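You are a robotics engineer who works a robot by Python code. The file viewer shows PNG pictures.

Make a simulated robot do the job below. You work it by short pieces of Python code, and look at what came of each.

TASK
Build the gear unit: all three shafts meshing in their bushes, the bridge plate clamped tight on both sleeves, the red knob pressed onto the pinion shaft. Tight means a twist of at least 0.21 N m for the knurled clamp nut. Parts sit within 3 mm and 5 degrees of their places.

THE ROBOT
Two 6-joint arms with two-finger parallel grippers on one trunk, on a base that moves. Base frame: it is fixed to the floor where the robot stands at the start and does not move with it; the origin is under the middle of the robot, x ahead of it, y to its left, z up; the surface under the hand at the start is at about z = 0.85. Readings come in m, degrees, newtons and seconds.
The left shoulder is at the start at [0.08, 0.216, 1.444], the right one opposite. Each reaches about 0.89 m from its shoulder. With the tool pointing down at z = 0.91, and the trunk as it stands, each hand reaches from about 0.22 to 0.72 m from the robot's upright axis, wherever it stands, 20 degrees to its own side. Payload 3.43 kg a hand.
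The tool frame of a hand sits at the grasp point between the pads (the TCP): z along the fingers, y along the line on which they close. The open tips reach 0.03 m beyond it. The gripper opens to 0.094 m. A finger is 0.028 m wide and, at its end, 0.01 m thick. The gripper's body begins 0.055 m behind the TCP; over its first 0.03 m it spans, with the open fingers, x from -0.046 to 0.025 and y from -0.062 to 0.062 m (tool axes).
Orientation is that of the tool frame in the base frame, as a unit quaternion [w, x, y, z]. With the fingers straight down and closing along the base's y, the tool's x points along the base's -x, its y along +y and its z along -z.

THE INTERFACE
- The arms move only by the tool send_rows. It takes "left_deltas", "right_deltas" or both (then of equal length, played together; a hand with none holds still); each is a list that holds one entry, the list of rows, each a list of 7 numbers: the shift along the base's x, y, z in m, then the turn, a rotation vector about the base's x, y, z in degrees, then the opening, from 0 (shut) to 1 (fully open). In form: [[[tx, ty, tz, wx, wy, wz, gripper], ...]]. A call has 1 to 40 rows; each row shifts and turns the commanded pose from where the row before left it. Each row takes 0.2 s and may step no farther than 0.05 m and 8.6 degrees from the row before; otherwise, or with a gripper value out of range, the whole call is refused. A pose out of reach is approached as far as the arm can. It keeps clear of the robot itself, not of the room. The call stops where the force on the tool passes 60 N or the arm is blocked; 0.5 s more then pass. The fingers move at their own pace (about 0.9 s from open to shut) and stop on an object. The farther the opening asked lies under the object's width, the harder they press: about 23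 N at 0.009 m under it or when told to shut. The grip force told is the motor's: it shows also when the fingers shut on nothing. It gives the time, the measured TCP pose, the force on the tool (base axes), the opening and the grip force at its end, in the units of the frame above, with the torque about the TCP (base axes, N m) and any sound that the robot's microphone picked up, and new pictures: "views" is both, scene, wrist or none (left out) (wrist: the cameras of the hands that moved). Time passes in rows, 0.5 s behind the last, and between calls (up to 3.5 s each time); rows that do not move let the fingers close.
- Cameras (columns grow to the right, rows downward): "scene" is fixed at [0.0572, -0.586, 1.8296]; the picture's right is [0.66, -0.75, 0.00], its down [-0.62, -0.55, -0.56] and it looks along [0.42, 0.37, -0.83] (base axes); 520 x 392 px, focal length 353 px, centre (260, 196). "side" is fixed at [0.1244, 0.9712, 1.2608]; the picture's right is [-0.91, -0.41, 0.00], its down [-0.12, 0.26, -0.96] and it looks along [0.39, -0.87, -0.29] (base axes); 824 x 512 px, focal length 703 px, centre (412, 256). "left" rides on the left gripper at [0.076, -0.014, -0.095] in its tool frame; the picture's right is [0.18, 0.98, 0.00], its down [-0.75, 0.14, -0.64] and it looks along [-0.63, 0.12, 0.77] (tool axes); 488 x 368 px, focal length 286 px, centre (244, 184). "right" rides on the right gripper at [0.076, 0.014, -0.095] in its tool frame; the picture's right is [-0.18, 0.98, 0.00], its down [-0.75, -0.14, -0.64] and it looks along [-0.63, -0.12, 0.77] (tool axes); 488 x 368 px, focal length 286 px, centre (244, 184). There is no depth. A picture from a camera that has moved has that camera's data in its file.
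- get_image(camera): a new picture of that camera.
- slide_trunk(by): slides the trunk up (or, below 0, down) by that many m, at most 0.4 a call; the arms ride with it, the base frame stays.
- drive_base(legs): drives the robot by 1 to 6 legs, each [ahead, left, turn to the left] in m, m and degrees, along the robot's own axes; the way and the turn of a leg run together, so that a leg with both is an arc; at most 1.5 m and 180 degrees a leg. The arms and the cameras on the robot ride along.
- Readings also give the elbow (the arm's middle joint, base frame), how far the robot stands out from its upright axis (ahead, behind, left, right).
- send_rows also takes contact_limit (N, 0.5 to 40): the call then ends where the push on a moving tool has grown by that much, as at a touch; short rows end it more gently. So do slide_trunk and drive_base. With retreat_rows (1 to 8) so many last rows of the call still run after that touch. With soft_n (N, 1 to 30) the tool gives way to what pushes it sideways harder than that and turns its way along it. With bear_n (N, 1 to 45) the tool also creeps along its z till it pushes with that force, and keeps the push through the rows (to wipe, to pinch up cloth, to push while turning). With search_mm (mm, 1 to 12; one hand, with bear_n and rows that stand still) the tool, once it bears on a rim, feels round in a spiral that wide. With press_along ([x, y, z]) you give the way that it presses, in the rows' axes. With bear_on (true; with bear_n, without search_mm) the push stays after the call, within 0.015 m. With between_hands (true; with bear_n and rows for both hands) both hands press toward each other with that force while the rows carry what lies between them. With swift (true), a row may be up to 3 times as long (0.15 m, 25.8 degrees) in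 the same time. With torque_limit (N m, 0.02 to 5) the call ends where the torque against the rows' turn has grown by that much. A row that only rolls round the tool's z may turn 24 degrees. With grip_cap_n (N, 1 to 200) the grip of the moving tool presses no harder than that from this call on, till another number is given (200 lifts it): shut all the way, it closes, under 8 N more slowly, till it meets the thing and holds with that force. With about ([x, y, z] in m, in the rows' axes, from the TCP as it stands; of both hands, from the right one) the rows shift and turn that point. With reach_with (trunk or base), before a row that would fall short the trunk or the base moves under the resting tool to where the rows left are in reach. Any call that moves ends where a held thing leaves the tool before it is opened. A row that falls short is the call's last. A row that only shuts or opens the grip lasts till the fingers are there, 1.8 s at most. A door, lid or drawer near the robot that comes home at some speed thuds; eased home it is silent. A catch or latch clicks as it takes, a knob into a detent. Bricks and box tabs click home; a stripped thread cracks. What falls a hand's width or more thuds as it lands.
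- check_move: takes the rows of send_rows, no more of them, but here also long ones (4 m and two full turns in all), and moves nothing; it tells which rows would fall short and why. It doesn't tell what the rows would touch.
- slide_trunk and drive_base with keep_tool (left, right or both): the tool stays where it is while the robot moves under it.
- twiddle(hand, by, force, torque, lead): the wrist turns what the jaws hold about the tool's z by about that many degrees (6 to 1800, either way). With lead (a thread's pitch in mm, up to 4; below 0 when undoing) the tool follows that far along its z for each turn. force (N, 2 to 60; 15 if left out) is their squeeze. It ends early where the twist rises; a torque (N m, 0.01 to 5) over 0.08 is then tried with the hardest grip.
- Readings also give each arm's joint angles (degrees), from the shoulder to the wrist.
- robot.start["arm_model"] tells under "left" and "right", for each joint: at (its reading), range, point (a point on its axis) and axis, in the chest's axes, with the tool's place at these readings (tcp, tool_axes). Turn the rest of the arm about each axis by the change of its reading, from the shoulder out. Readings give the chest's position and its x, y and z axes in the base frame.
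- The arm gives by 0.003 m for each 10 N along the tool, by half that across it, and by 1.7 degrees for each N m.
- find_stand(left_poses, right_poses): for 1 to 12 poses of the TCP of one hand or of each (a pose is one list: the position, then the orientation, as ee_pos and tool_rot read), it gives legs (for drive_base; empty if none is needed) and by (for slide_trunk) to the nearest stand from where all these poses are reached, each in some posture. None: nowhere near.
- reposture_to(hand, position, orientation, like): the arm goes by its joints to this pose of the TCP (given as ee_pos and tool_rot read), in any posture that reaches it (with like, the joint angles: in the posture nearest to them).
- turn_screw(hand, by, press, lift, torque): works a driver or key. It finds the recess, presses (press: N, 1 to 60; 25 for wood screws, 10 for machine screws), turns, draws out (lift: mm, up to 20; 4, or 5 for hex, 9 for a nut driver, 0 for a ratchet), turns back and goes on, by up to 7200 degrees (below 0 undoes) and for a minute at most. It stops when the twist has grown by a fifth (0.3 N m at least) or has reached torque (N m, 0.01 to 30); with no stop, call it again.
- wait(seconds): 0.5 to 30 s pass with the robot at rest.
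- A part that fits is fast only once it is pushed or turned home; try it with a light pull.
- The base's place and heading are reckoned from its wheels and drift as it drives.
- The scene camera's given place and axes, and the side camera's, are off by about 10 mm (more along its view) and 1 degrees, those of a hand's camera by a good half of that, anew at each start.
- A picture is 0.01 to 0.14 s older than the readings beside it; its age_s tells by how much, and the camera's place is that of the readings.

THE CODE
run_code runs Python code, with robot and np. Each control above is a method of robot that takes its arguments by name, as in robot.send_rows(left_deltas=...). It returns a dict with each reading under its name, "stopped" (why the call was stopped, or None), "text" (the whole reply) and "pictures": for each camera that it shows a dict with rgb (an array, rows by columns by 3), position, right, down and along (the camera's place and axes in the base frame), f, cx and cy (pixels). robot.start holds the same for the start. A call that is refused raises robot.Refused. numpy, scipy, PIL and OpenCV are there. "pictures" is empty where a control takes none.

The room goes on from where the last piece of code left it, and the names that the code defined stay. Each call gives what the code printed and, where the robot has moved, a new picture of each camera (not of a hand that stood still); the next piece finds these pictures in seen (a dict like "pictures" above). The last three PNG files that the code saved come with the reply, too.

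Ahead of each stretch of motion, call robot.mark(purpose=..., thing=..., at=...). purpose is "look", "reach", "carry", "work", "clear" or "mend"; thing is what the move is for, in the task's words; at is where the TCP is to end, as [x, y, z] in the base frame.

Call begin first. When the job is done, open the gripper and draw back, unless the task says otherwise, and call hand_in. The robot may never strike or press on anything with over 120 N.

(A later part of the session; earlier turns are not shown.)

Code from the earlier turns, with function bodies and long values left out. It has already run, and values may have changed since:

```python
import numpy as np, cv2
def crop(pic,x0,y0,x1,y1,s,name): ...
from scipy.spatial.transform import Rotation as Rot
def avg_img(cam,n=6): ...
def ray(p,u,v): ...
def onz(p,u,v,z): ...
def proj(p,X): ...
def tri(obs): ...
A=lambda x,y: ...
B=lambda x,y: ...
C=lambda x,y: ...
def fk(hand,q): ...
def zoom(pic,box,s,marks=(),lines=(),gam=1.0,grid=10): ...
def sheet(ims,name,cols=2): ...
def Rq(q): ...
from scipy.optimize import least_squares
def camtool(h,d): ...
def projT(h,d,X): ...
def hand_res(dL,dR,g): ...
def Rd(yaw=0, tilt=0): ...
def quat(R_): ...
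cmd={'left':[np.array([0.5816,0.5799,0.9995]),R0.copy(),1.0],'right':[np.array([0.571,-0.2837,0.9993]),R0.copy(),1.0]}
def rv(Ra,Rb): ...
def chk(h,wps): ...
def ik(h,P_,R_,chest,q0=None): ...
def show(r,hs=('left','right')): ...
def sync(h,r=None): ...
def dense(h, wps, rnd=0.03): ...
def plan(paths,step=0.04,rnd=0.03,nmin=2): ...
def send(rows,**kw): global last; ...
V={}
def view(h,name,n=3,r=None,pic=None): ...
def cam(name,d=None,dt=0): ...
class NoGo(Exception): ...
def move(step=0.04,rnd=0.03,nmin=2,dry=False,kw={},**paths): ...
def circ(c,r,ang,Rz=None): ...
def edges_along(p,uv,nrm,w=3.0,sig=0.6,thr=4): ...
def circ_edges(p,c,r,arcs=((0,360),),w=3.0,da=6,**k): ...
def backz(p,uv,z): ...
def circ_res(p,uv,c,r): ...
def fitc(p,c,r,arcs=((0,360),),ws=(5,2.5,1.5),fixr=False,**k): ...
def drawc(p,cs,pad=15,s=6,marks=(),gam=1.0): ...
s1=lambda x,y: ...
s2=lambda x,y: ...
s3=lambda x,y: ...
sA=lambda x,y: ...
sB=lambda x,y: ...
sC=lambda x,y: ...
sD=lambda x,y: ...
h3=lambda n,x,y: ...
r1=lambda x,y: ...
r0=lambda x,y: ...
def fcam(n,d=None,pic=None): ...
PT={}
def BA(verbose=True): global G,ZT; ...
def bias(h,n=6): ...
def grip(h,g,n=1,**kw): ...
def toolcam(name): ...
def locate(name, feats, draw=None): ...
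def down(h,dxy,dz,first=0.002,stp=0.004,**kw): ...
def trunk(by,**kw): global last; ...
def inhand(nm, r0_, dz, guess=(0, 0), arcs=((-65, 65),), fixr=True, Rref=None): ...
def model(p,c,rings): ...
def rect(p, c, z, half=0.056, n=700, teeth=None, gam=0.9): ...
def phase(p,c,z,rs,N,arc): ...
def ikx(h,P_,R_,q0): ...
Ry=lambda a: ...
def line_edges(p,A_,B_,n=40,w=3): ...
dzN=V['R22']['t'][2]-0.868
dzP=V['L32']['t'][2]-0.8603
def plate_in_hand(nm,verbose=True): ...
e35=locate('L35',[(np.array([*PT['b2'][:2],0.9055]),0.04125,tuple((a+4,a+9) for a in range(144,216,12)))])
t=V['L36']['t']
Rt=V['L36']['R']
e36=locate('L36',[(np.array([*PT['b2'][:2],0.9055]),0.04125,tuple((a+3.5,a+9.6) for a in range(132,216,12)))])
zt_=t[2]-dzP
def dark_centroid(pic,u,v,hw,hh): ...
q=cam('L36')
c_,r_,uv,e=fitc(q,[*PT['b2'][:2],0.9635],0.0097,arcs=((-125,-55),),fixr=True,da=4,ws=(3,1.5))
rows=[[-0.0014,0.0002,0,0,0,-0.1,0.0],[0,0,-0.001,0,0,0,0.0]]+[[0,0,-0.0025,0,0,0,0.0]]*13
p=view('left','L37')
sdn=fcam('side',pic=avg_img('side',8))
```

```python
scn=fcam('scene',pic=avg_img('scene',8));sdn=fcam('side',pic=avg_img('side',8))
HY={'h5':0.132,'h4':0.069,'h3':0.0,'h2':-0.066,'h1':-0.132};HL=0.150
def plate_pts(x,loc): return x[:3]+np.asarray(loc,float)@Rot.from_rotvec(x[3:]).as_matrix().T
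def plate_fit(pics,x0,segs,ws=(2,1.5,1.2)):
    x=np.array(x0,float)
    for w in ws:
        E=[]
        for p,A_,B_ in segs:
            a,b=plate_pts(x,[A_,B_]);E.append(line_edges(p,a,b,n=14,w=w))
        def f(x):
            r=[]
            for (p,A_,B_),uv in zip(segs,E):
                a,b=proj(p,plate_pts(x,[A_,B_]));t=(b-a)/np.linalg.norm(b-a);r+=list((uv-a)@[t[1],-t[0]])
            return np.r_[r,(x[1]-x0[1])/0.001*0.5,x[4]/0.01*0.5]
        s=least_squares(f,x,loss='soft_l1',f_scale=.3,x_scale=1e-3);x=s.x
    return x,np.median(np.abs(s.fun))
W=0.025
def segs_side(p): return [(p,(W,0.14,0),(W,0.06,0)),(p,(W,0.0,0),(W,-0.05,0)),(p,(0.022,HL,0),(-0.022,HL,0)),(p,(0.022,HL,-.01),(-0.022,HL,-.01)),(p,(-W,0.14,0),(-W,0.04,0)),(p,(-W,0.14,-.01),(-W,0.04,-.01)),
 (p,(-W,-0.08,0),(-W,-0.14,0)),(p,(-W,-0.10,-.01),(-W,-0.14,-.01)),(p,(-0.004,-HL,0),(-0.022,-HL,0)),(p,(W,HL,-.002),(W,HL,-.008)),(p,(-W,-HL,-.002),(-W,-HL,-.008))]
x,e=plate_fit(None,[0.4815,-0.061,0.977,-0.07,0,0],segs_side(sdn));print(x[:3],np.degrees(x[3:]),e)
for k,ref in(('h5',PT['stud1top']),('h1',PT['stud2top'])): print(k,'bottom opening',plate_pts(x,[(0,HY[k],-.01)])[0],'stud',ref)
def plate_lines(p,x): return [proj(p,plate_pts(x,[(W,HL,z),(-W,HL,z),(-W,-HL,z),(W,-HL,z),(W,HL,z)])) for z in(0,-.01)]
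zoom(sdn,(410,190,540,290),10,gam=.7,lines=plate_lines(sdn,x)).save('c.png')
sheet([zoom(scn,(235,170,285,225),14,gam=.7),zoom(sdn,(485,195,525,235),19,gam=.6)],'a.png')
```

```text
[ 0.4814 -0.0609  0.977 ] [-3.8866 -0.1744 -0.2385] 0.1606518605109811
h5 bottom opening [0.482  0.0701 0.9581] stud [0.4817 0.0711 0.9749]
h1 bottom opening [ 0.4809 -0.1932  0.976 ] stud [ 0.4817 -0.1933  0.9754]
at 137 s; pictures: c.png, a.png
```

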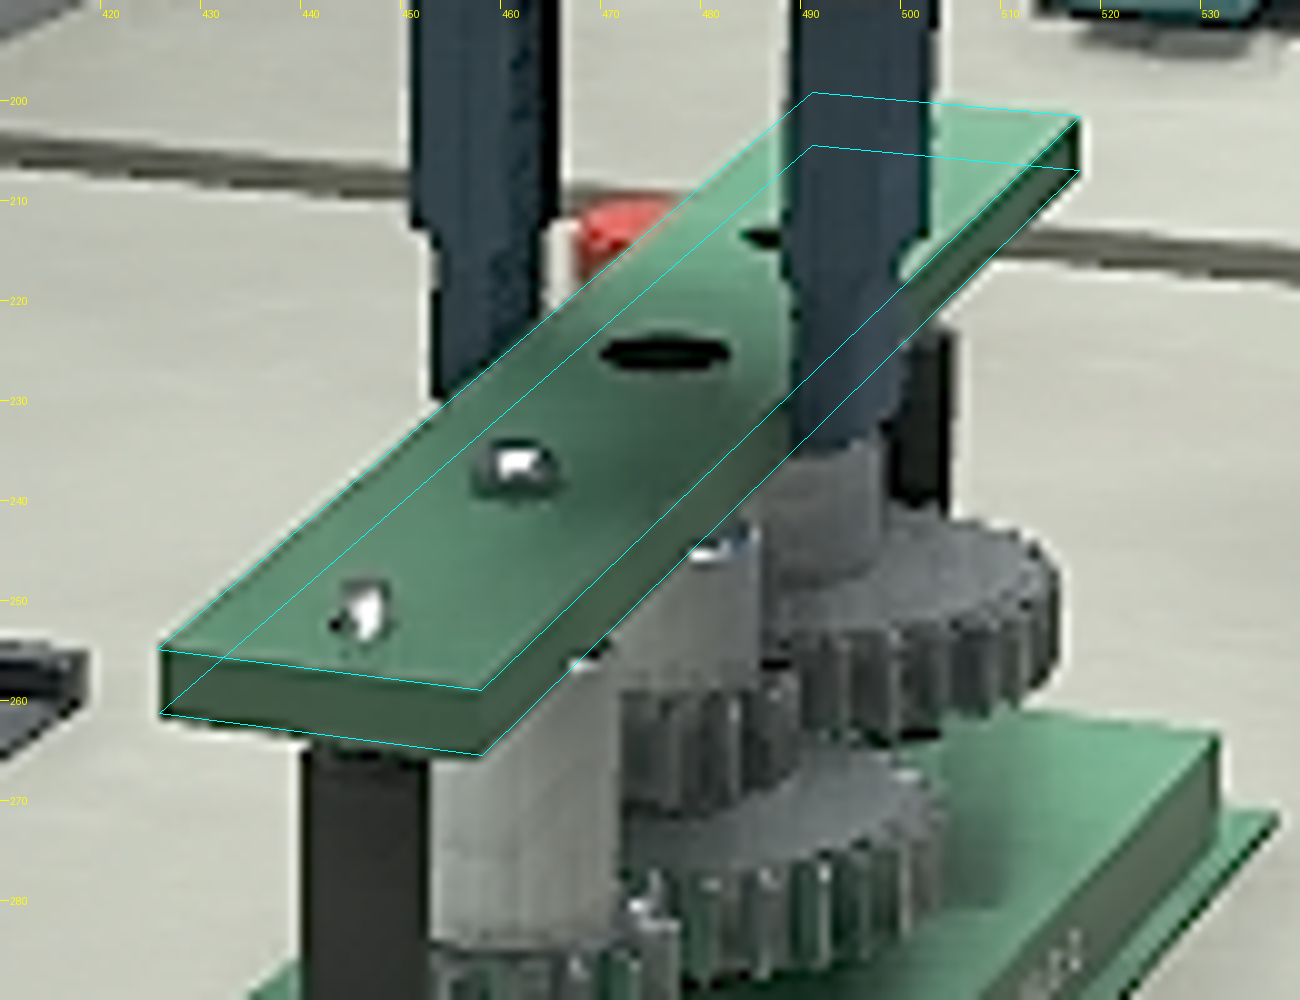

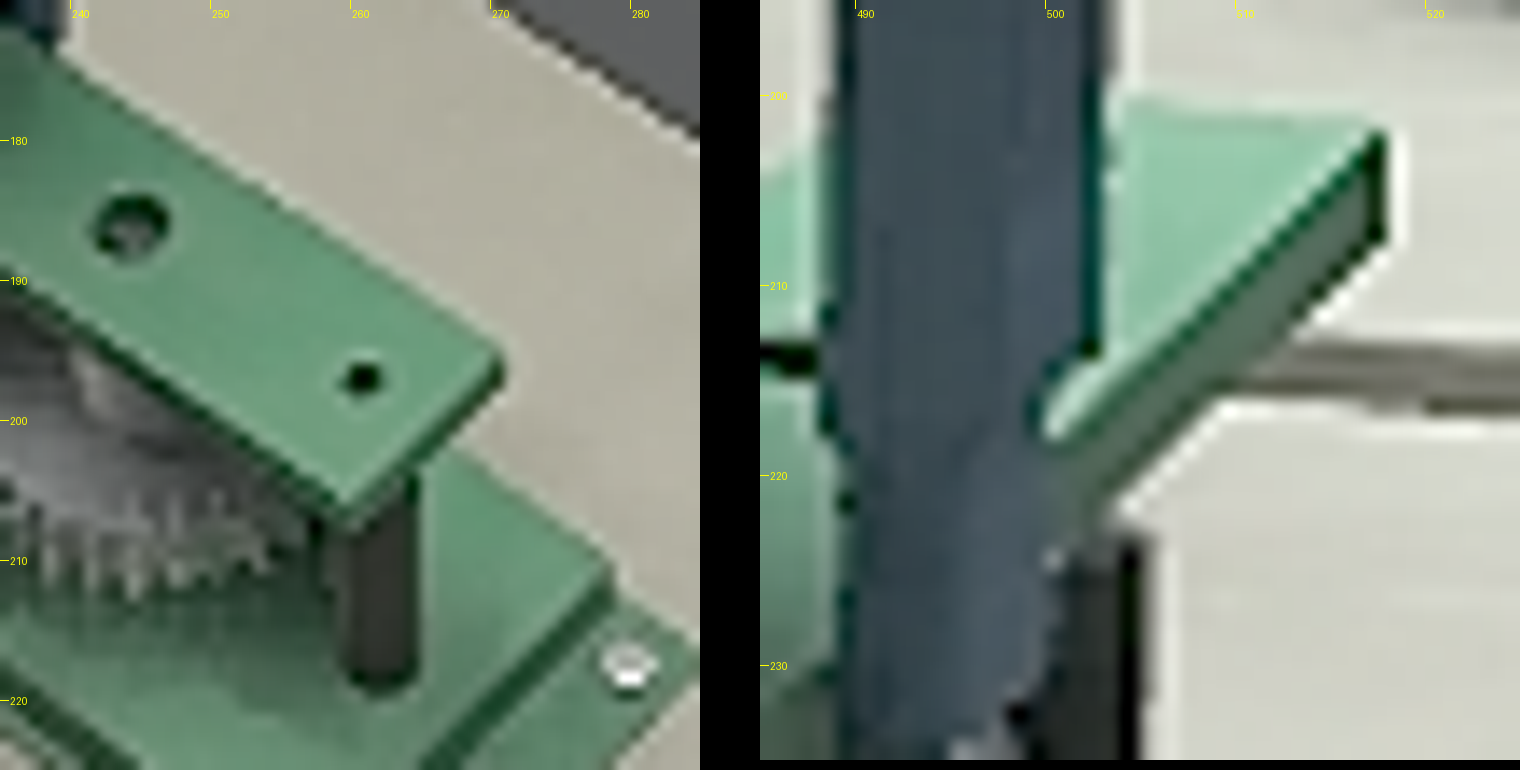

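```python
robot.mark(purpose='mend',thing='bridge plate',at=[0.4815,-0.061,1.002])
cmd['left'][0]=V['L37']['t'].copy();cmd['left'][1]=V['L37']['R'].copy()
xp=x.copy();pos=cmd['left'][0].copy();rows=[]
def rigid(rvd,pt,sh=(0,0,0)):
    global pos,xp
    R_=Rot.from_rotvec(np.radians(rvd));pt=np.asarray(pt)
    new=pt+R_.apply(pos-pt)+sh;rows.append([*map(float,new-pos),*map(float,rvd),0.0]);pos=new
    xp=np.r_[pt+R_.apply(xp[:3]-pt)+sh,(R_*Rot.from_rotvec(xp[3:])).as_rotvec()]
ends=lambda:plate_pts(xp,[(0,0.132,-.01),(0,-0.132,-.01)])
for k in range(3): rigid((0.8,0,0),ends()[1],(0,0,0.0004))
print(ends())
rigid((0,0,0.22),ends()[0])
for k in range(3): rigid((0.5,0,0),ends()[0],(0,0,-0.0004))
print(ends(),np.degrees(xp[3:]));print(np.round(rows,4))
r=send({'left':rows},contact_limit=7)
p=view('left','L38');plate_in_hand('L38')
sdn=fcam('side',pic=avg_img('side',8));scn=fcam('scene',pic=avg_img('scene',4))
best=min((plate_fit(None,[0.4815,-0.061,V['L38']['t'][2]-dzP,a,0,0],segs_side(sdn),ws=(3,2,1.5,1.2)) for a in(0,-0.02,-0.04,-0.06)),key=lambda a:a[1]);x,e=best;print(x[:3],np.degrees(x[3:]),e)
for k,ref in(('h5',PT['stud1top']),('h1',PT['stud2top'])): print(k,'bottom opening',plate_pts(x,[(0,HY[k],-.01)])[0],'stud',ref)
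zoom(sdn,(410,190,540,290),10,gam=.7,lines=plate_lines(sdn,x)).save('c.png');zoom(scn,(185,130,285,225),9,gam=.7).save('a.png')
```

```text
[[ 0.482   0.0707  0.9704]
 [ 0.4809 -0.1932  0.9772]]
[[ 0.482   0.0707  0.9692]
 [ 0.4819 -0.1933  0.9691]] [ 0.0137 -0.1719 -0.0243]
[[ 0.     -0.0004  0.0023  0.8     0.      0.      0.    ]
 [ 0.     -0.0004  0.0023  0.8     0.      0.      0.    ]
 [ 0.     -0.0004  0.0023  0.8     0.      0.      0.    ]
 [ 0.0005 -0.      0.      0.      0.      0.22    0.    ]
 [ 0.     -0.0003 -0.0015  0.5     0.      0.      0.    ]
 [ 0.     -0.0003 -0.0016  0.5     0.      0.      0.    ]
 [ 0.     -0.0003 -0.0016  0.5     0.      0.      0.    ]]
t 138.6 stopped: None
  left pos [0.4805, -0.0628, 1.0017] err mm [-0.4 -1.1 -0.6] rot err [0.8  0.27 0.09] F [0.5, 0.1, -5.1] T [0.01, -0.02, -0.05] w 0.05 gf 22.9 q [-37.7, 4.5, 0.0, 103.2, -3.6, -110.2, -53.6]
  chest [0.1005, -0.0601, 1.5023] base [0.0996, -0.0612, 0.2]
  >> left joints allow a turn about the tool's z of: [110.0, -220.0]
L38 cam-implied minus ee mm [-0.2  0.  -0.7] rot [-0.01  0.01 -0.1 ]
L38 h3 [  0.78   0.13 -22.73] 10.9 h4 [-68.82  -0.48 -22.73] h2 [ 71.85   0.92 -22.73] edges {-1: [-24.68, -38.43, -26.11], 1: [24.39, -38.58, 26.38]}
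[ 0.4811 -0.0608  0.979 ] [ 0.4799 -0.3042 -0.1021] 0.1521977550315071
h5 bottom opening [0.4814 0.0713 0.9701] stud [0.4817 0.0711 0.9749]
h1 bottom opening [ 0.481  -0.1927  0.9679] stud [ 0.4817 -0.1933  0.9754]
at 139 s; pictures: scene, left, side, c.png, a.png
```

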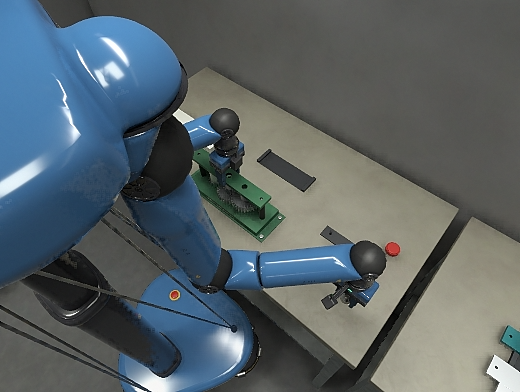

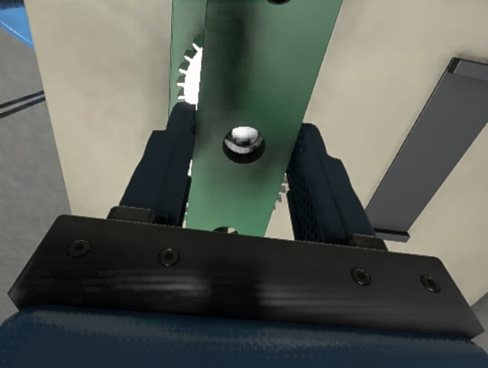

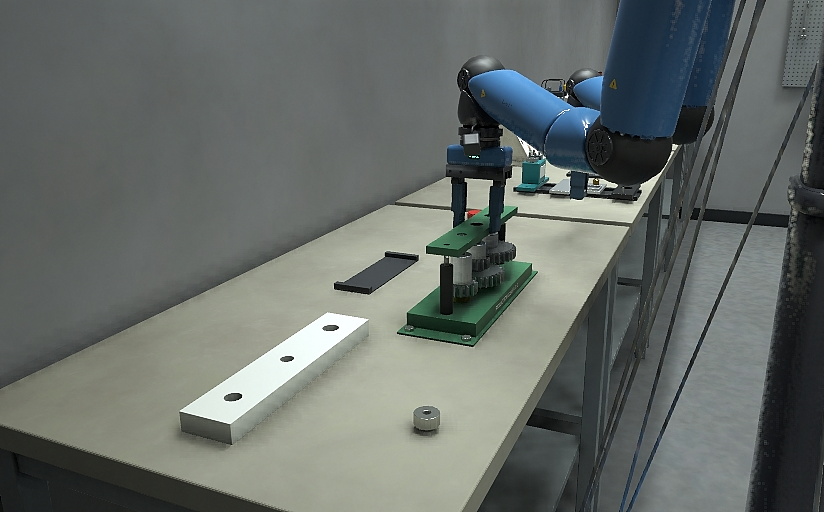

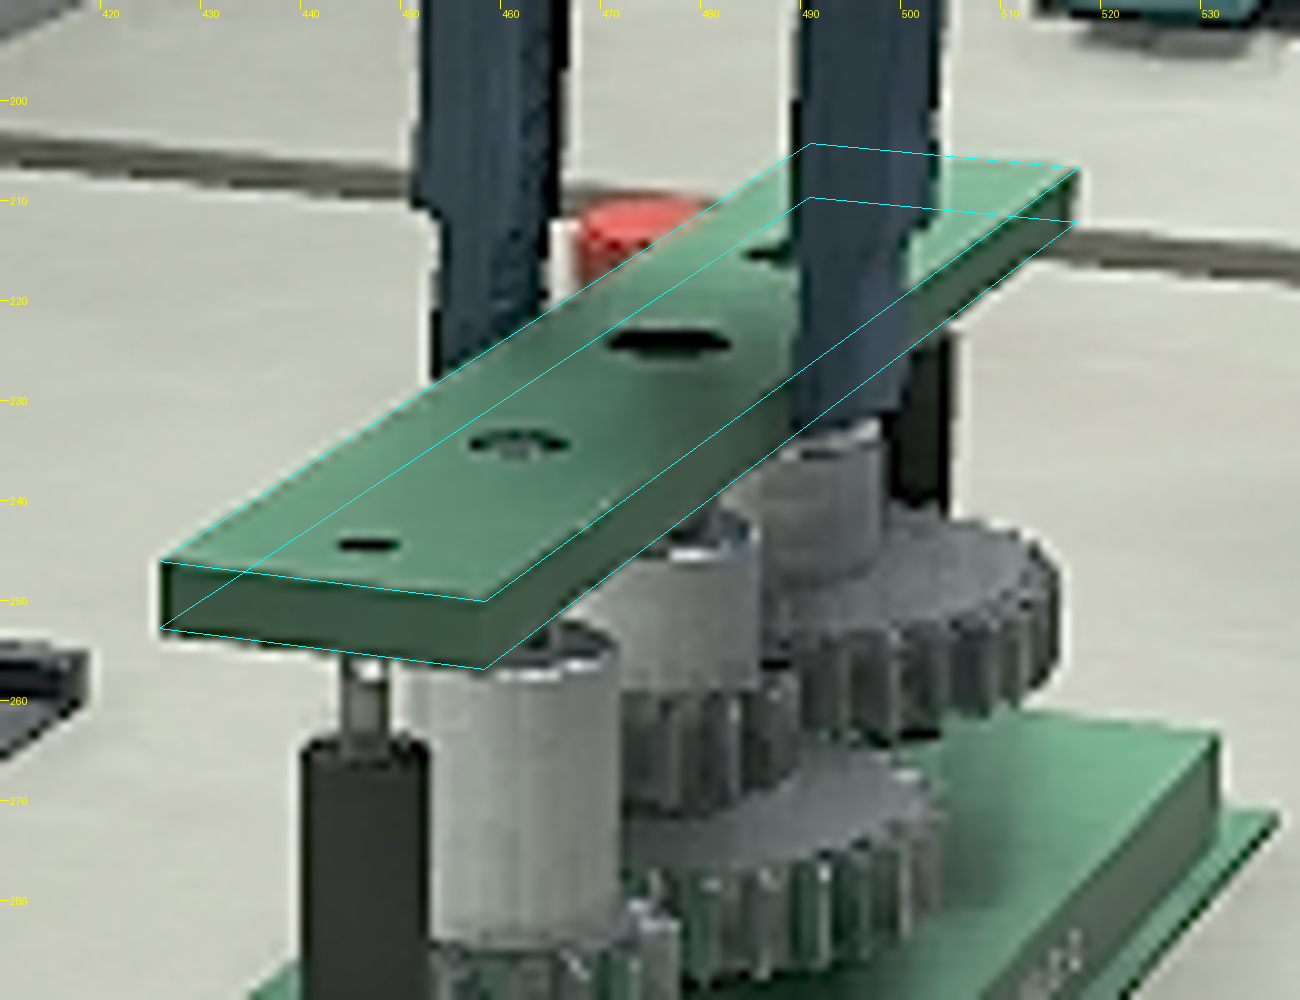

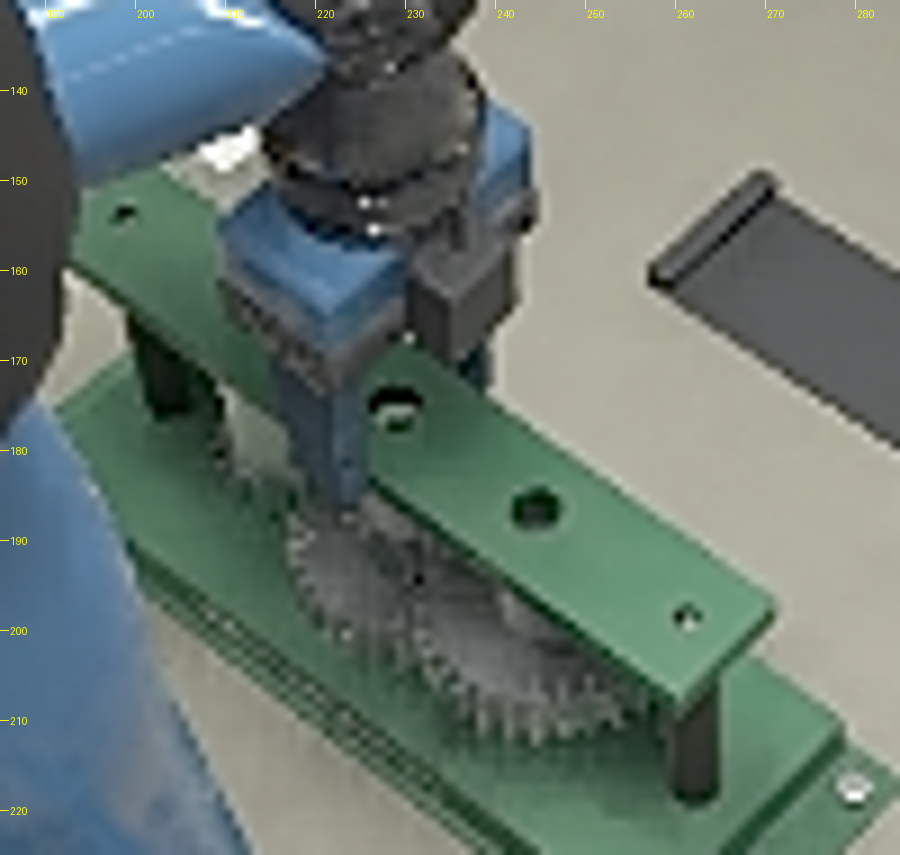

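```python
robot.mark(purpose='carry',thing='bridge plate',at=[0.4815,-0.061,0.982])
rows=[[0,0.0001,-0.002,-0.3,0,0,0.0]]+[[0,0,-0.003,0,0,0,0.0]]*7
r=send({'left':rows},contact_limit=8)
p=view('left','L39');crop(p,60,0,440,260,3,'b.png')
sdn=fcam('side',pic=avg_img('side',8))
best=min((plate_fit(None,[0.4815,-0.061,V['L39']['t'][2]-dzP,a,0,0],segs_side(sdn),ws=(3,2,1.5,1.2)) for a in(0,-0.02,0.02)),key=lambda a:a[1]);x,e=best;print(x[:3],np.degrees(x[3:]),e)
for k,ref in(('h5',PT['stud1top']),('h1',PT['stud2top'])): print(k,'bottom opening',plate_pts(x,[(0,HY[k],-.01)])[0],'stud',ref)
zoom(sdn,(410,200,540,300),10,gam=.7).save('c.png')
```

```text
t 140.9 stopped: stopped in row 8 (left hand): the force on the tool changed by as much as was asked; the commanded pose now lies on the row's line, as far along as the tool got
  left pos [0.4817, -0.0617, 0.9831] err mm [ 0.8 -0.1  3.8] rot err [0.77 0.1  0.08] F [2.1, -1.5, -5.4] T [-0.07, 0.02, 0.03] w 0.05 gf 22.9 q [-37.5, 3.9, 0.0, 100.7, -3.2, -106.8, -53.5]
  chest [0.1018, -0.0616, 1.5037] base [0.0996, -0.0613, 0.2]
  >> left joints allow a turn about the tool's z of: [110.0, -220.0] | stopped in row 8 (left hand): the force on the tool changed by as much as was asked; the commanded pose now lies on the row's line, as far along as the tool got
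L39 cam-implied minus ee mm [-0.7  0.1  1.1] rot [-0.05  0.05  0.03]
[ 0.4816 -0.0608  0.961 ] [ 0.0287 -0.0989  0.0037] 0.16558408901316765
h5 bottom opening [0.4816 0.0712 0.9511] stud [0.4817 0.0711 0.9749]
h1 bottom opening [ 0.4816 -0.1928  0.9509] stud [ 0.4817 -0.1933  0.9754]
at 141 s; pictures: scene, left, side, b.png, c.png
```

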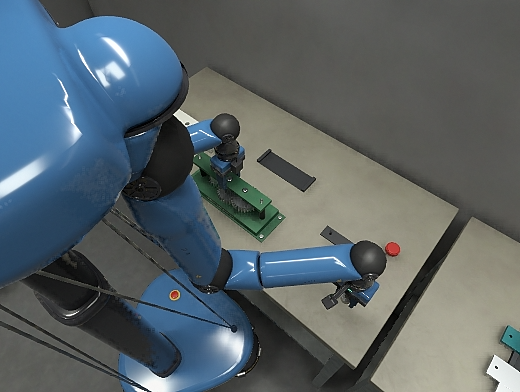

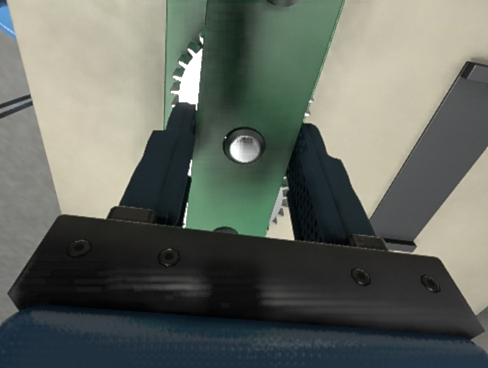

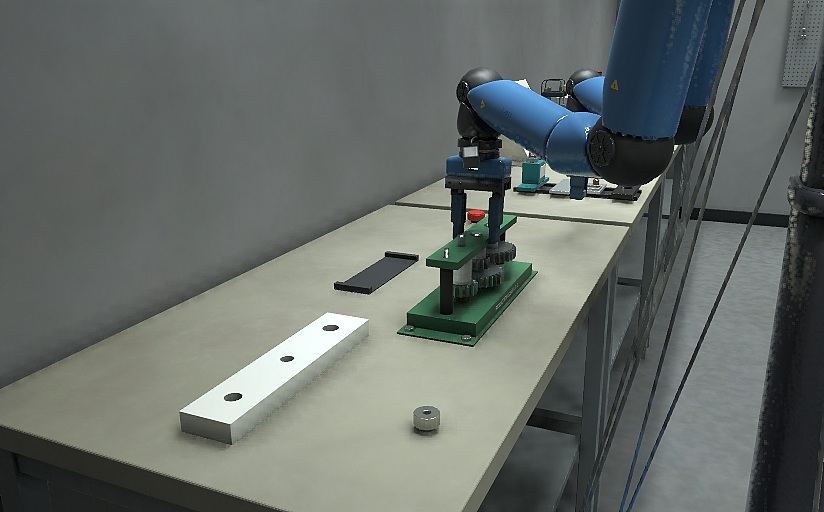

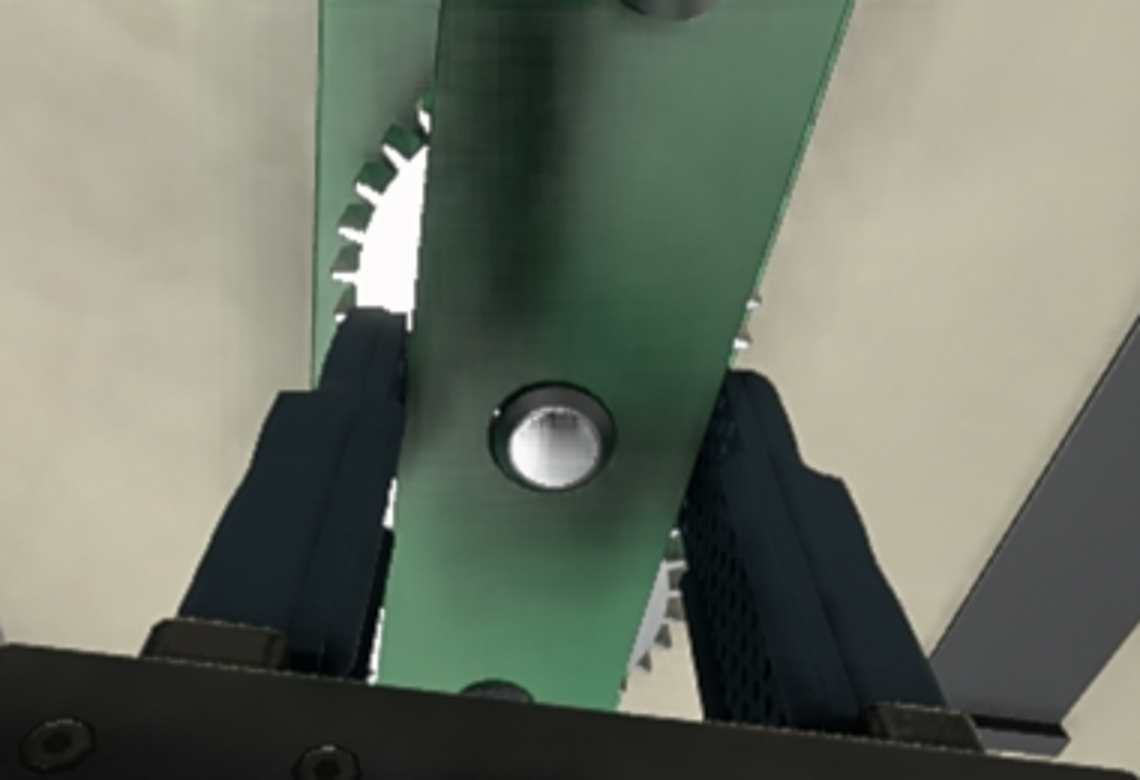

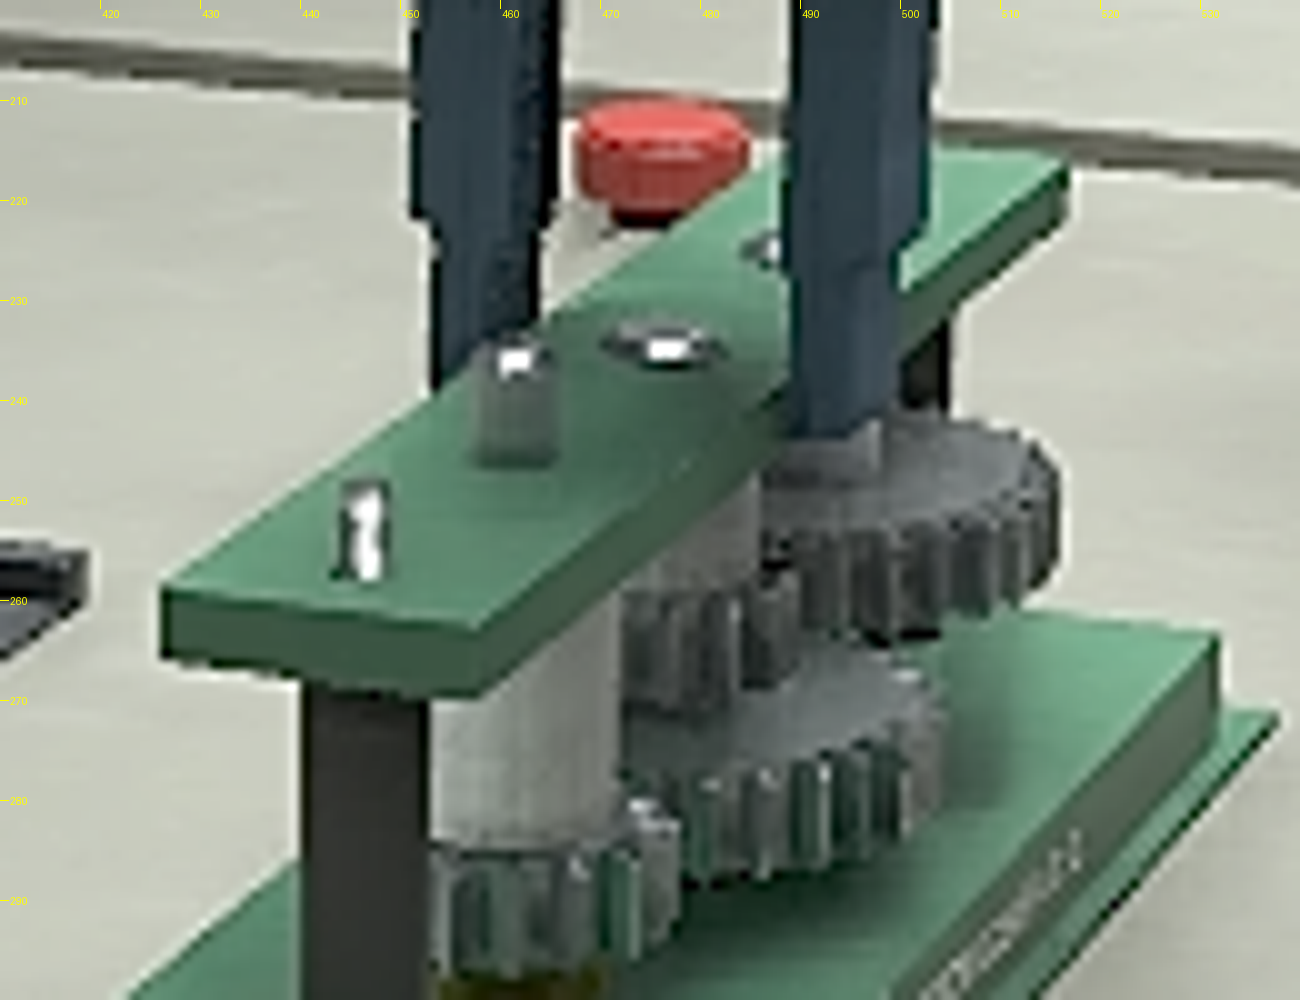

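```python
cmd['left'][0]=V['L39']['t'].copy();cmd['left'][1]=V['L39']['R'].copy()
robot.mark(purpose='clear',thing='bridge plate',at=[0.48,-0.05,1.025])
send({'left':[[0,0,-0.0025,0,0,0,0.0],[0,0,0,0,0,0,0.0],[0,0,0,0,0,0,0.66]]})
x_,y_,z_=cmd['left'][0];n1=PT['nut1'];st2=PT['stud2top']
robot.mark(purpose='carry',thing='knurled clamp nut (right stud)',at=[float(st2[0]),float(st2[1]),1.005])
rx,ry,rz=cmd['right'][0]
move(left=[((x_,y_,1.025),),((0.45,0.12,1.025),Rd(-60),0.6),((n1[0],n1[1],0.935),Rd(0),0.5)],
     right=[((0.45,-0.42,1.02),Rd(50)),((st2[0]+0.008,st2[1]-0.016,1.025),Rd(140))],rnd=0.04)
view('left','L40');p=view('right','R24');crop(p,0,0,488,280,3,'a.png')
sheet([zoom(cam('R14'),(220,195,266,275),10,gam=.6),zoom(cam('R7'),(405,95,475,160),10,gam=.8),zoom(cam('L40'),(190,40,300,160),6)],'b.png',3)
sdn=fcam('side',pic=avg_img('side',8));x,e=plate_fit(None,[0.4815,-0.061,0.9595,0,0,0],segs_side(sdn));print(x[:3],np.degrees(x[3:]),e);zoom(sdn,(410,180,540,300),8,gam=.7).save('c.png')
```

```text
t 142.2 stopped: None
  left pos [0.4795, -0.0633, 0.981] err mm [-1.9 -1.6 -0.1] rot err [ 0.05 -0.05 -0.03] F [0.8, 0.1, -0.4] T [0.01, -0.02, -0.01] w 0.0619 gf 0.0 q [-37.6, 3.8, 0.0, 100.4, -3.2, -106.3, -53.3]
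  chest [0.1005, -0.0606, 1.5032] base [0.0995, -0.0613, 0.2]
  >> left joints allow a turn about the tool's z of: [110.0, -220.0]
t 147.5 stopped: None
  left pos [0.3979, 0.3443, 0.9335] err mm [ 0.1  0.4 -1.5] rot err [-0.23 -0.34  0.11] F [0.5, -0.1, -0.3] T [-0.04, -0.01, -0.02] w 0.0471 gf 0.0 q [41.4, -10.8, 0.0, 107.1, 0.3, -96.3, -41.1]
  right pos [0.4903, -0.2076, 1.0272] err mm [0.6 1.7 2.2] rot err [ 0.35 -0.37 -0.13] F [0.1, -0.9, -1.1] T [0.0, 0.04, 0.04] w 0.0291 gf 22.8 q [-12.3, -4.3, 0.0, 117.9, 0.3, -113.3, -127.5]
  chest [0.1006, -0.0603, 1.5032] base [0.0996, -0.0613, 0.2]
  >> left joints allow a turn about the tool's z of: [130.0, -210.0] | right joints allow a turn about the tool's z of: [300.0, -40.0]
L40 cam-implied minus ee mm [-0.2  0.6  0.2] rot [0.09 0.08 0.03]
R24 cam-implied minus ee mm [-1.9 -0.6  0.3] rot [0.05 0.12 0.07]
[ 0.4822 -0.0608  0.9604] [-0.0483 -0.0165 -0.1332] 0.21252796703234675
at 148 s; pictures: scene, right, left, side, a.png, c.png
```

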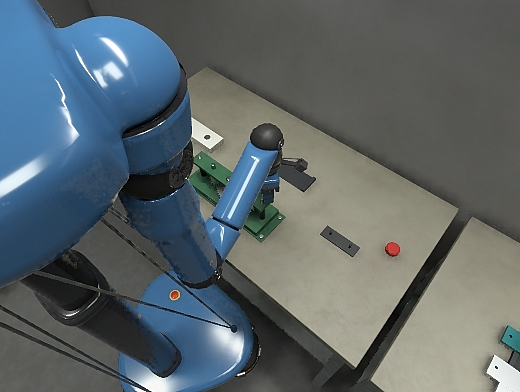

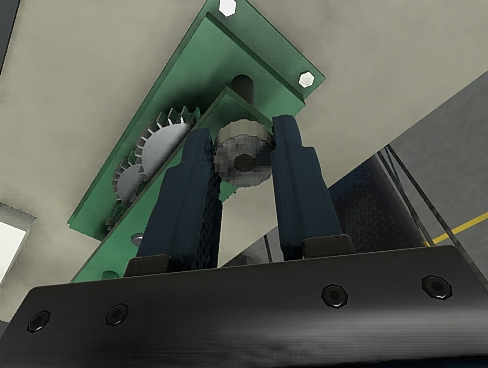

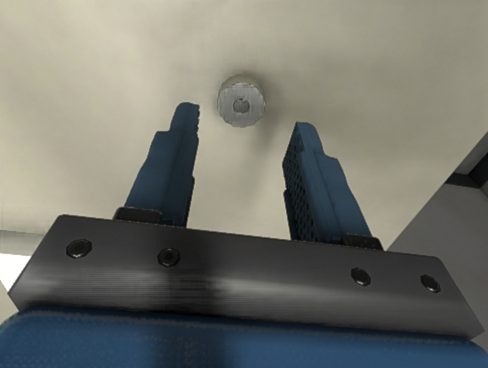

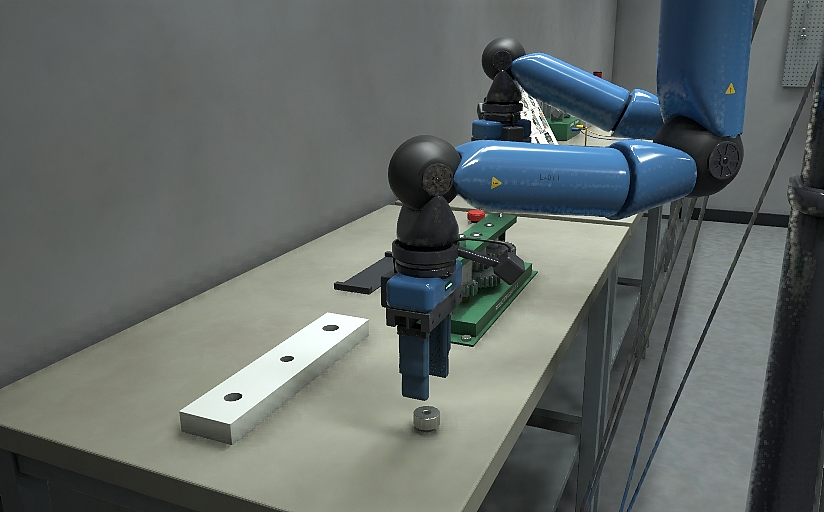

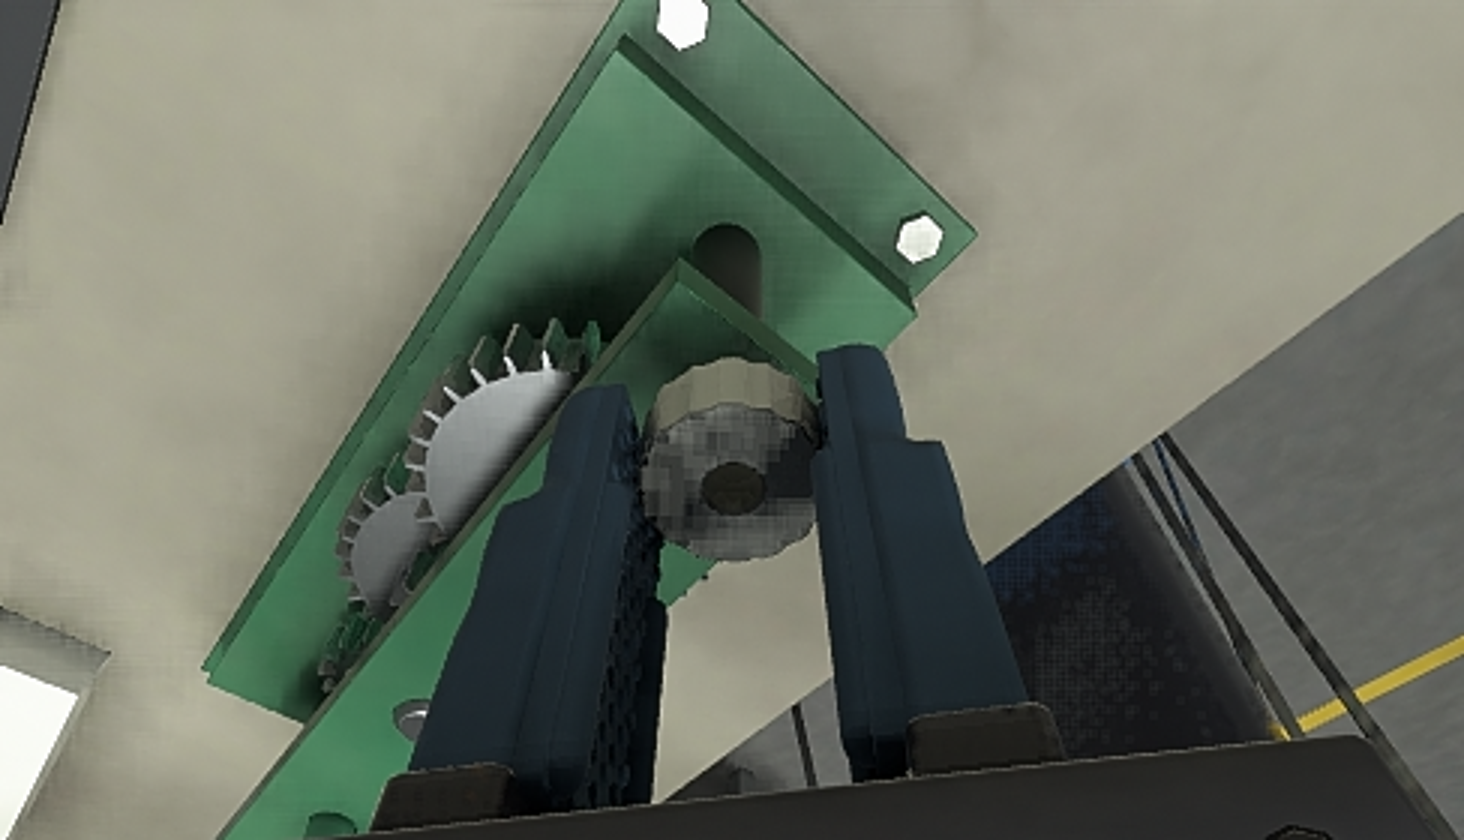

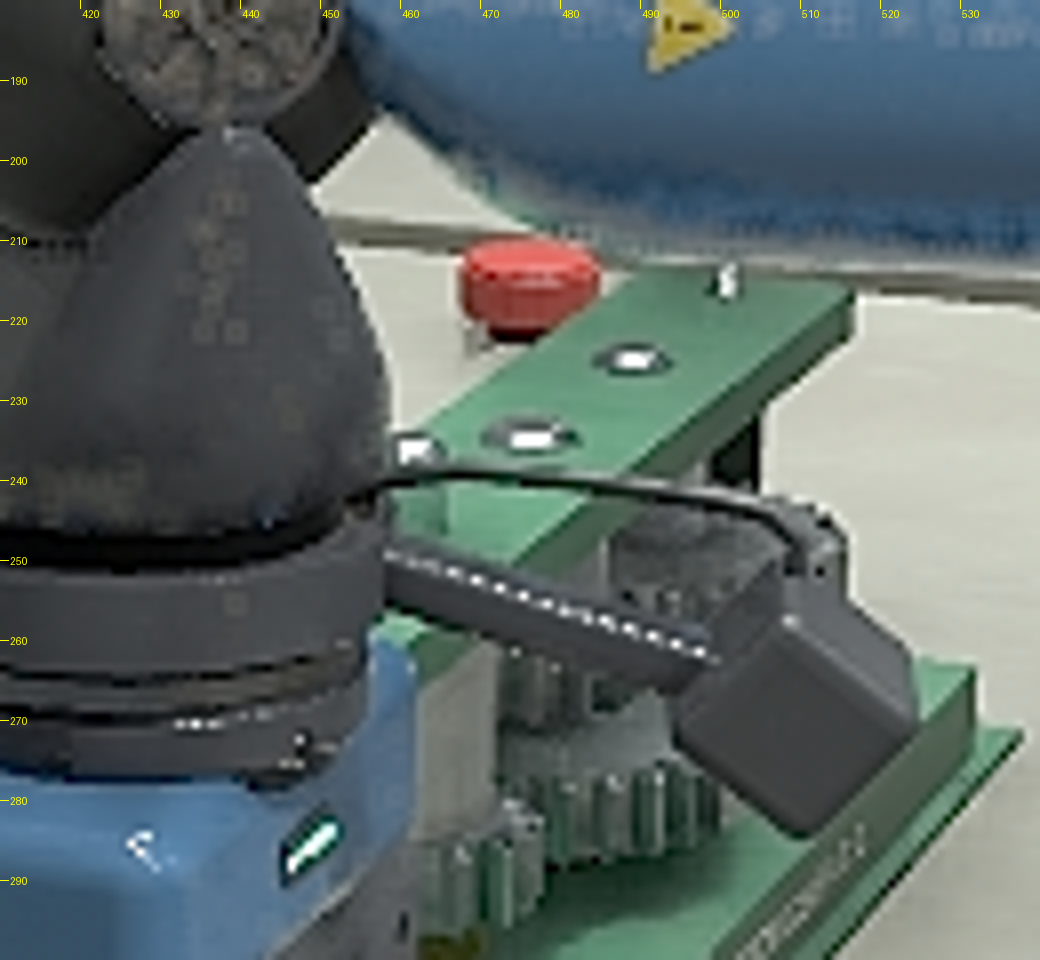

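```python
sheet([zoom(cam('R14'),(220,195,266,275),9,gam=.6),zoom(cam('R7'),(405,95,475,160),9,gam=.8)],'b.png',2)
WH=np.array([*PT['b3'][:2],0.9258]);st2=PT['stud2top']
def feats2(yaw): return [(WH,0.04125,tuple((a+3.5,a+9.6) for a in range(-72,24,12))),(np.array([*st2[:2],0.8745]),0.010,((yaw+180-70,yaw+180+50),))]
p=cam('R24')
for k,px in(('baseFR',(617,50)),('bfNR',(977,234)),('baseFL',(208,682))): print(k,(PT[k]-onz(p,px[0]/3,px[1]/3,PT[k][2]))*1e3)
print('plate corner',(np.array([0.4816+0.025,-0.0611-0.150,0.96])-onz(p,676/3,279/3,0.96))*1e3)
e24r=locate('R24',feats2(140),'a.png')
ihN,i1=inhand('R24',0.0143,dzN,arcs=((140-60,140+60),))
p=cam('L40');cN1,r_,uv,e=fitc(p,[*PT['nut1'][:2],0.868],0.0143,arcs=((-95,95),),ws=(5,3,2));print(cN1,r_,e)
```

```text
baseFR [ 0.3656 -0.6387  0.    ]
bfNR [ 0.4714 -1.2879  0.    ]
baseFL [ 0.8046 -1.4815  0.    ]
plate corner [ 0.4451 -1.4664  0.    ]
located R24 shift [-0.04 -1.64 -0.23] rms 0.26 [10, 20] tool at [ 0.4893 -0.2095  1.0271] minus cmd [-0.38 -0.21  2.12]
R24 in hand mm [  0.22  -0.04 -15.71] r 14.3 e 0.36 16
[0.3983 0.343  0.868 ] 0.014477478565526954 0.3592388483227717
at 148 s; pictures: b.png, a.png
```

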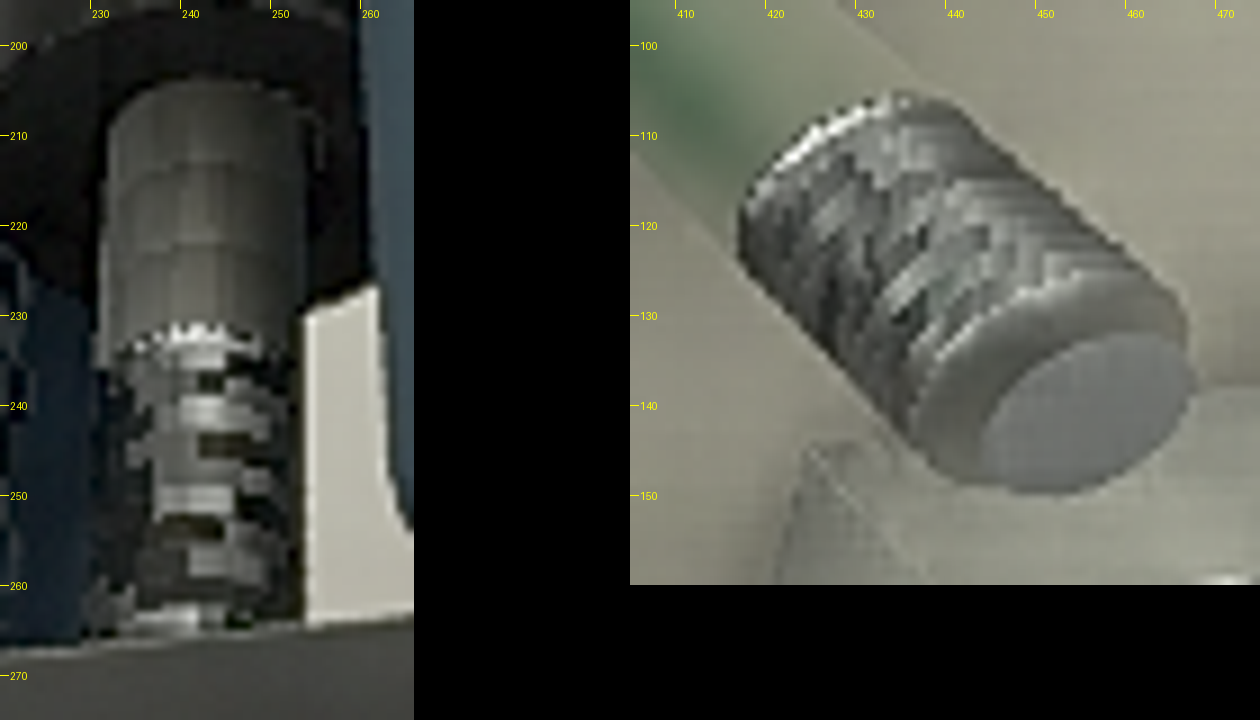

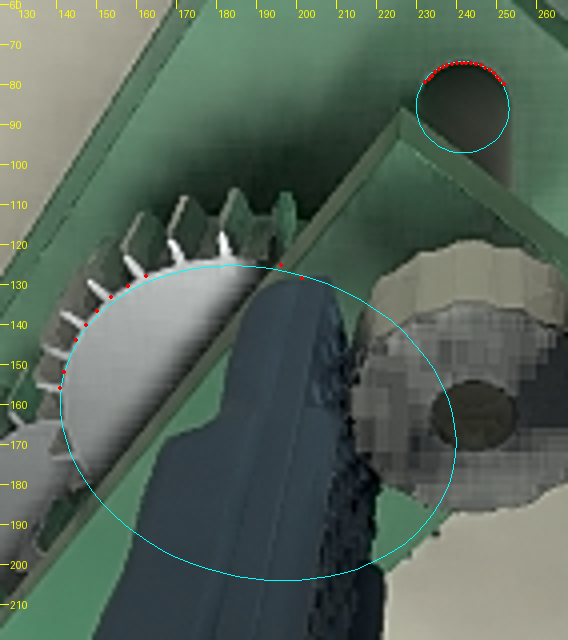

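```python
cmd['right'][0]=V['R24']['t']+[0.00035,-0.00135,-0.0002];cmd['left'][0]=V['L40']['t'].copy()
tR=np.array([st2[0]-0.0002,st2[1],1.0135]);tL=np.array([cN1[0],cN1[1],0.886])
move(right=[(tR+[0,0,0.005],),(tR,)],left=[(tL,None,0.48)],step=0.02,rnd=0.008)
p=view('right','R25');view('left','L41')
dzN1=V['L41']['t'][2]-0.868;inhand('L41',0.0145,dzN1,arcs=((-95,95),),fixr=False)
e25=locate('R25',feats2(140),'a.png');print('nut minus stud',(e25+ihN-st2)*1e3)
crop(cam('R25'),100,0,400,220,4,'b.png')
```

```text
t 149.2 stopped: None
  right pos [0.4819, -0.1925, 1.0116] err mm [ 0.4  0.8 -1.9] rot err [ 0.35 -0.37 -0.13] F [-0.3, -0.3, -1.1] T [0.05, -0.01, 0.0] w 0.0291 gf 23.2 q [-15.3, -5.4, 0.0, 116.3, 0.3, -110.6, -124.5]
  left pos [0.3987, 0.3437, 0.8876] err mm [0.4 0.7 1.6] rot err [-0.34 -0.11  0.23] F [-0.3, 0.5, 0.2] T [0.01, -0.01, 0.0] w 0.045 gf 0.1 q [41.1, -10.2, 0.0, 98.3, 0.3, -88.2, -40.9]
  chest [0.1005, -0.0603, 1.5032] base [0.0996, -0.0613, 0.2]
  >> left joints allow a turn about the tool's z of: [130.0, -210.0] | right joints allow a turn about the tool's z of: [290.0, -40.0]
R25 cam-implied minus ee mm [ 0.2 -1.5  0.4] rot [-0.04  0.15  0.05]
L41 cam-implied minus ee mm [-1.2 -0.4  0.1] rot [ 0.06  0.01 -0.12]
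L41 in hand mm [  0.12   0.41 -19.63] r 14.83 e 0.33 28
located R25 shift [ 0.75 -0.21 -0.15] rms 0.14 [8, 20] tool at [ 0.4828 -0.1935  1.0117] minus cmd [ 1.3  -0.14 -1.83]
nut minus stud [ 1.327  -0.1824 20.5768]
at 149 s; pictures: scene, right, left, side, a.png, b.png
```

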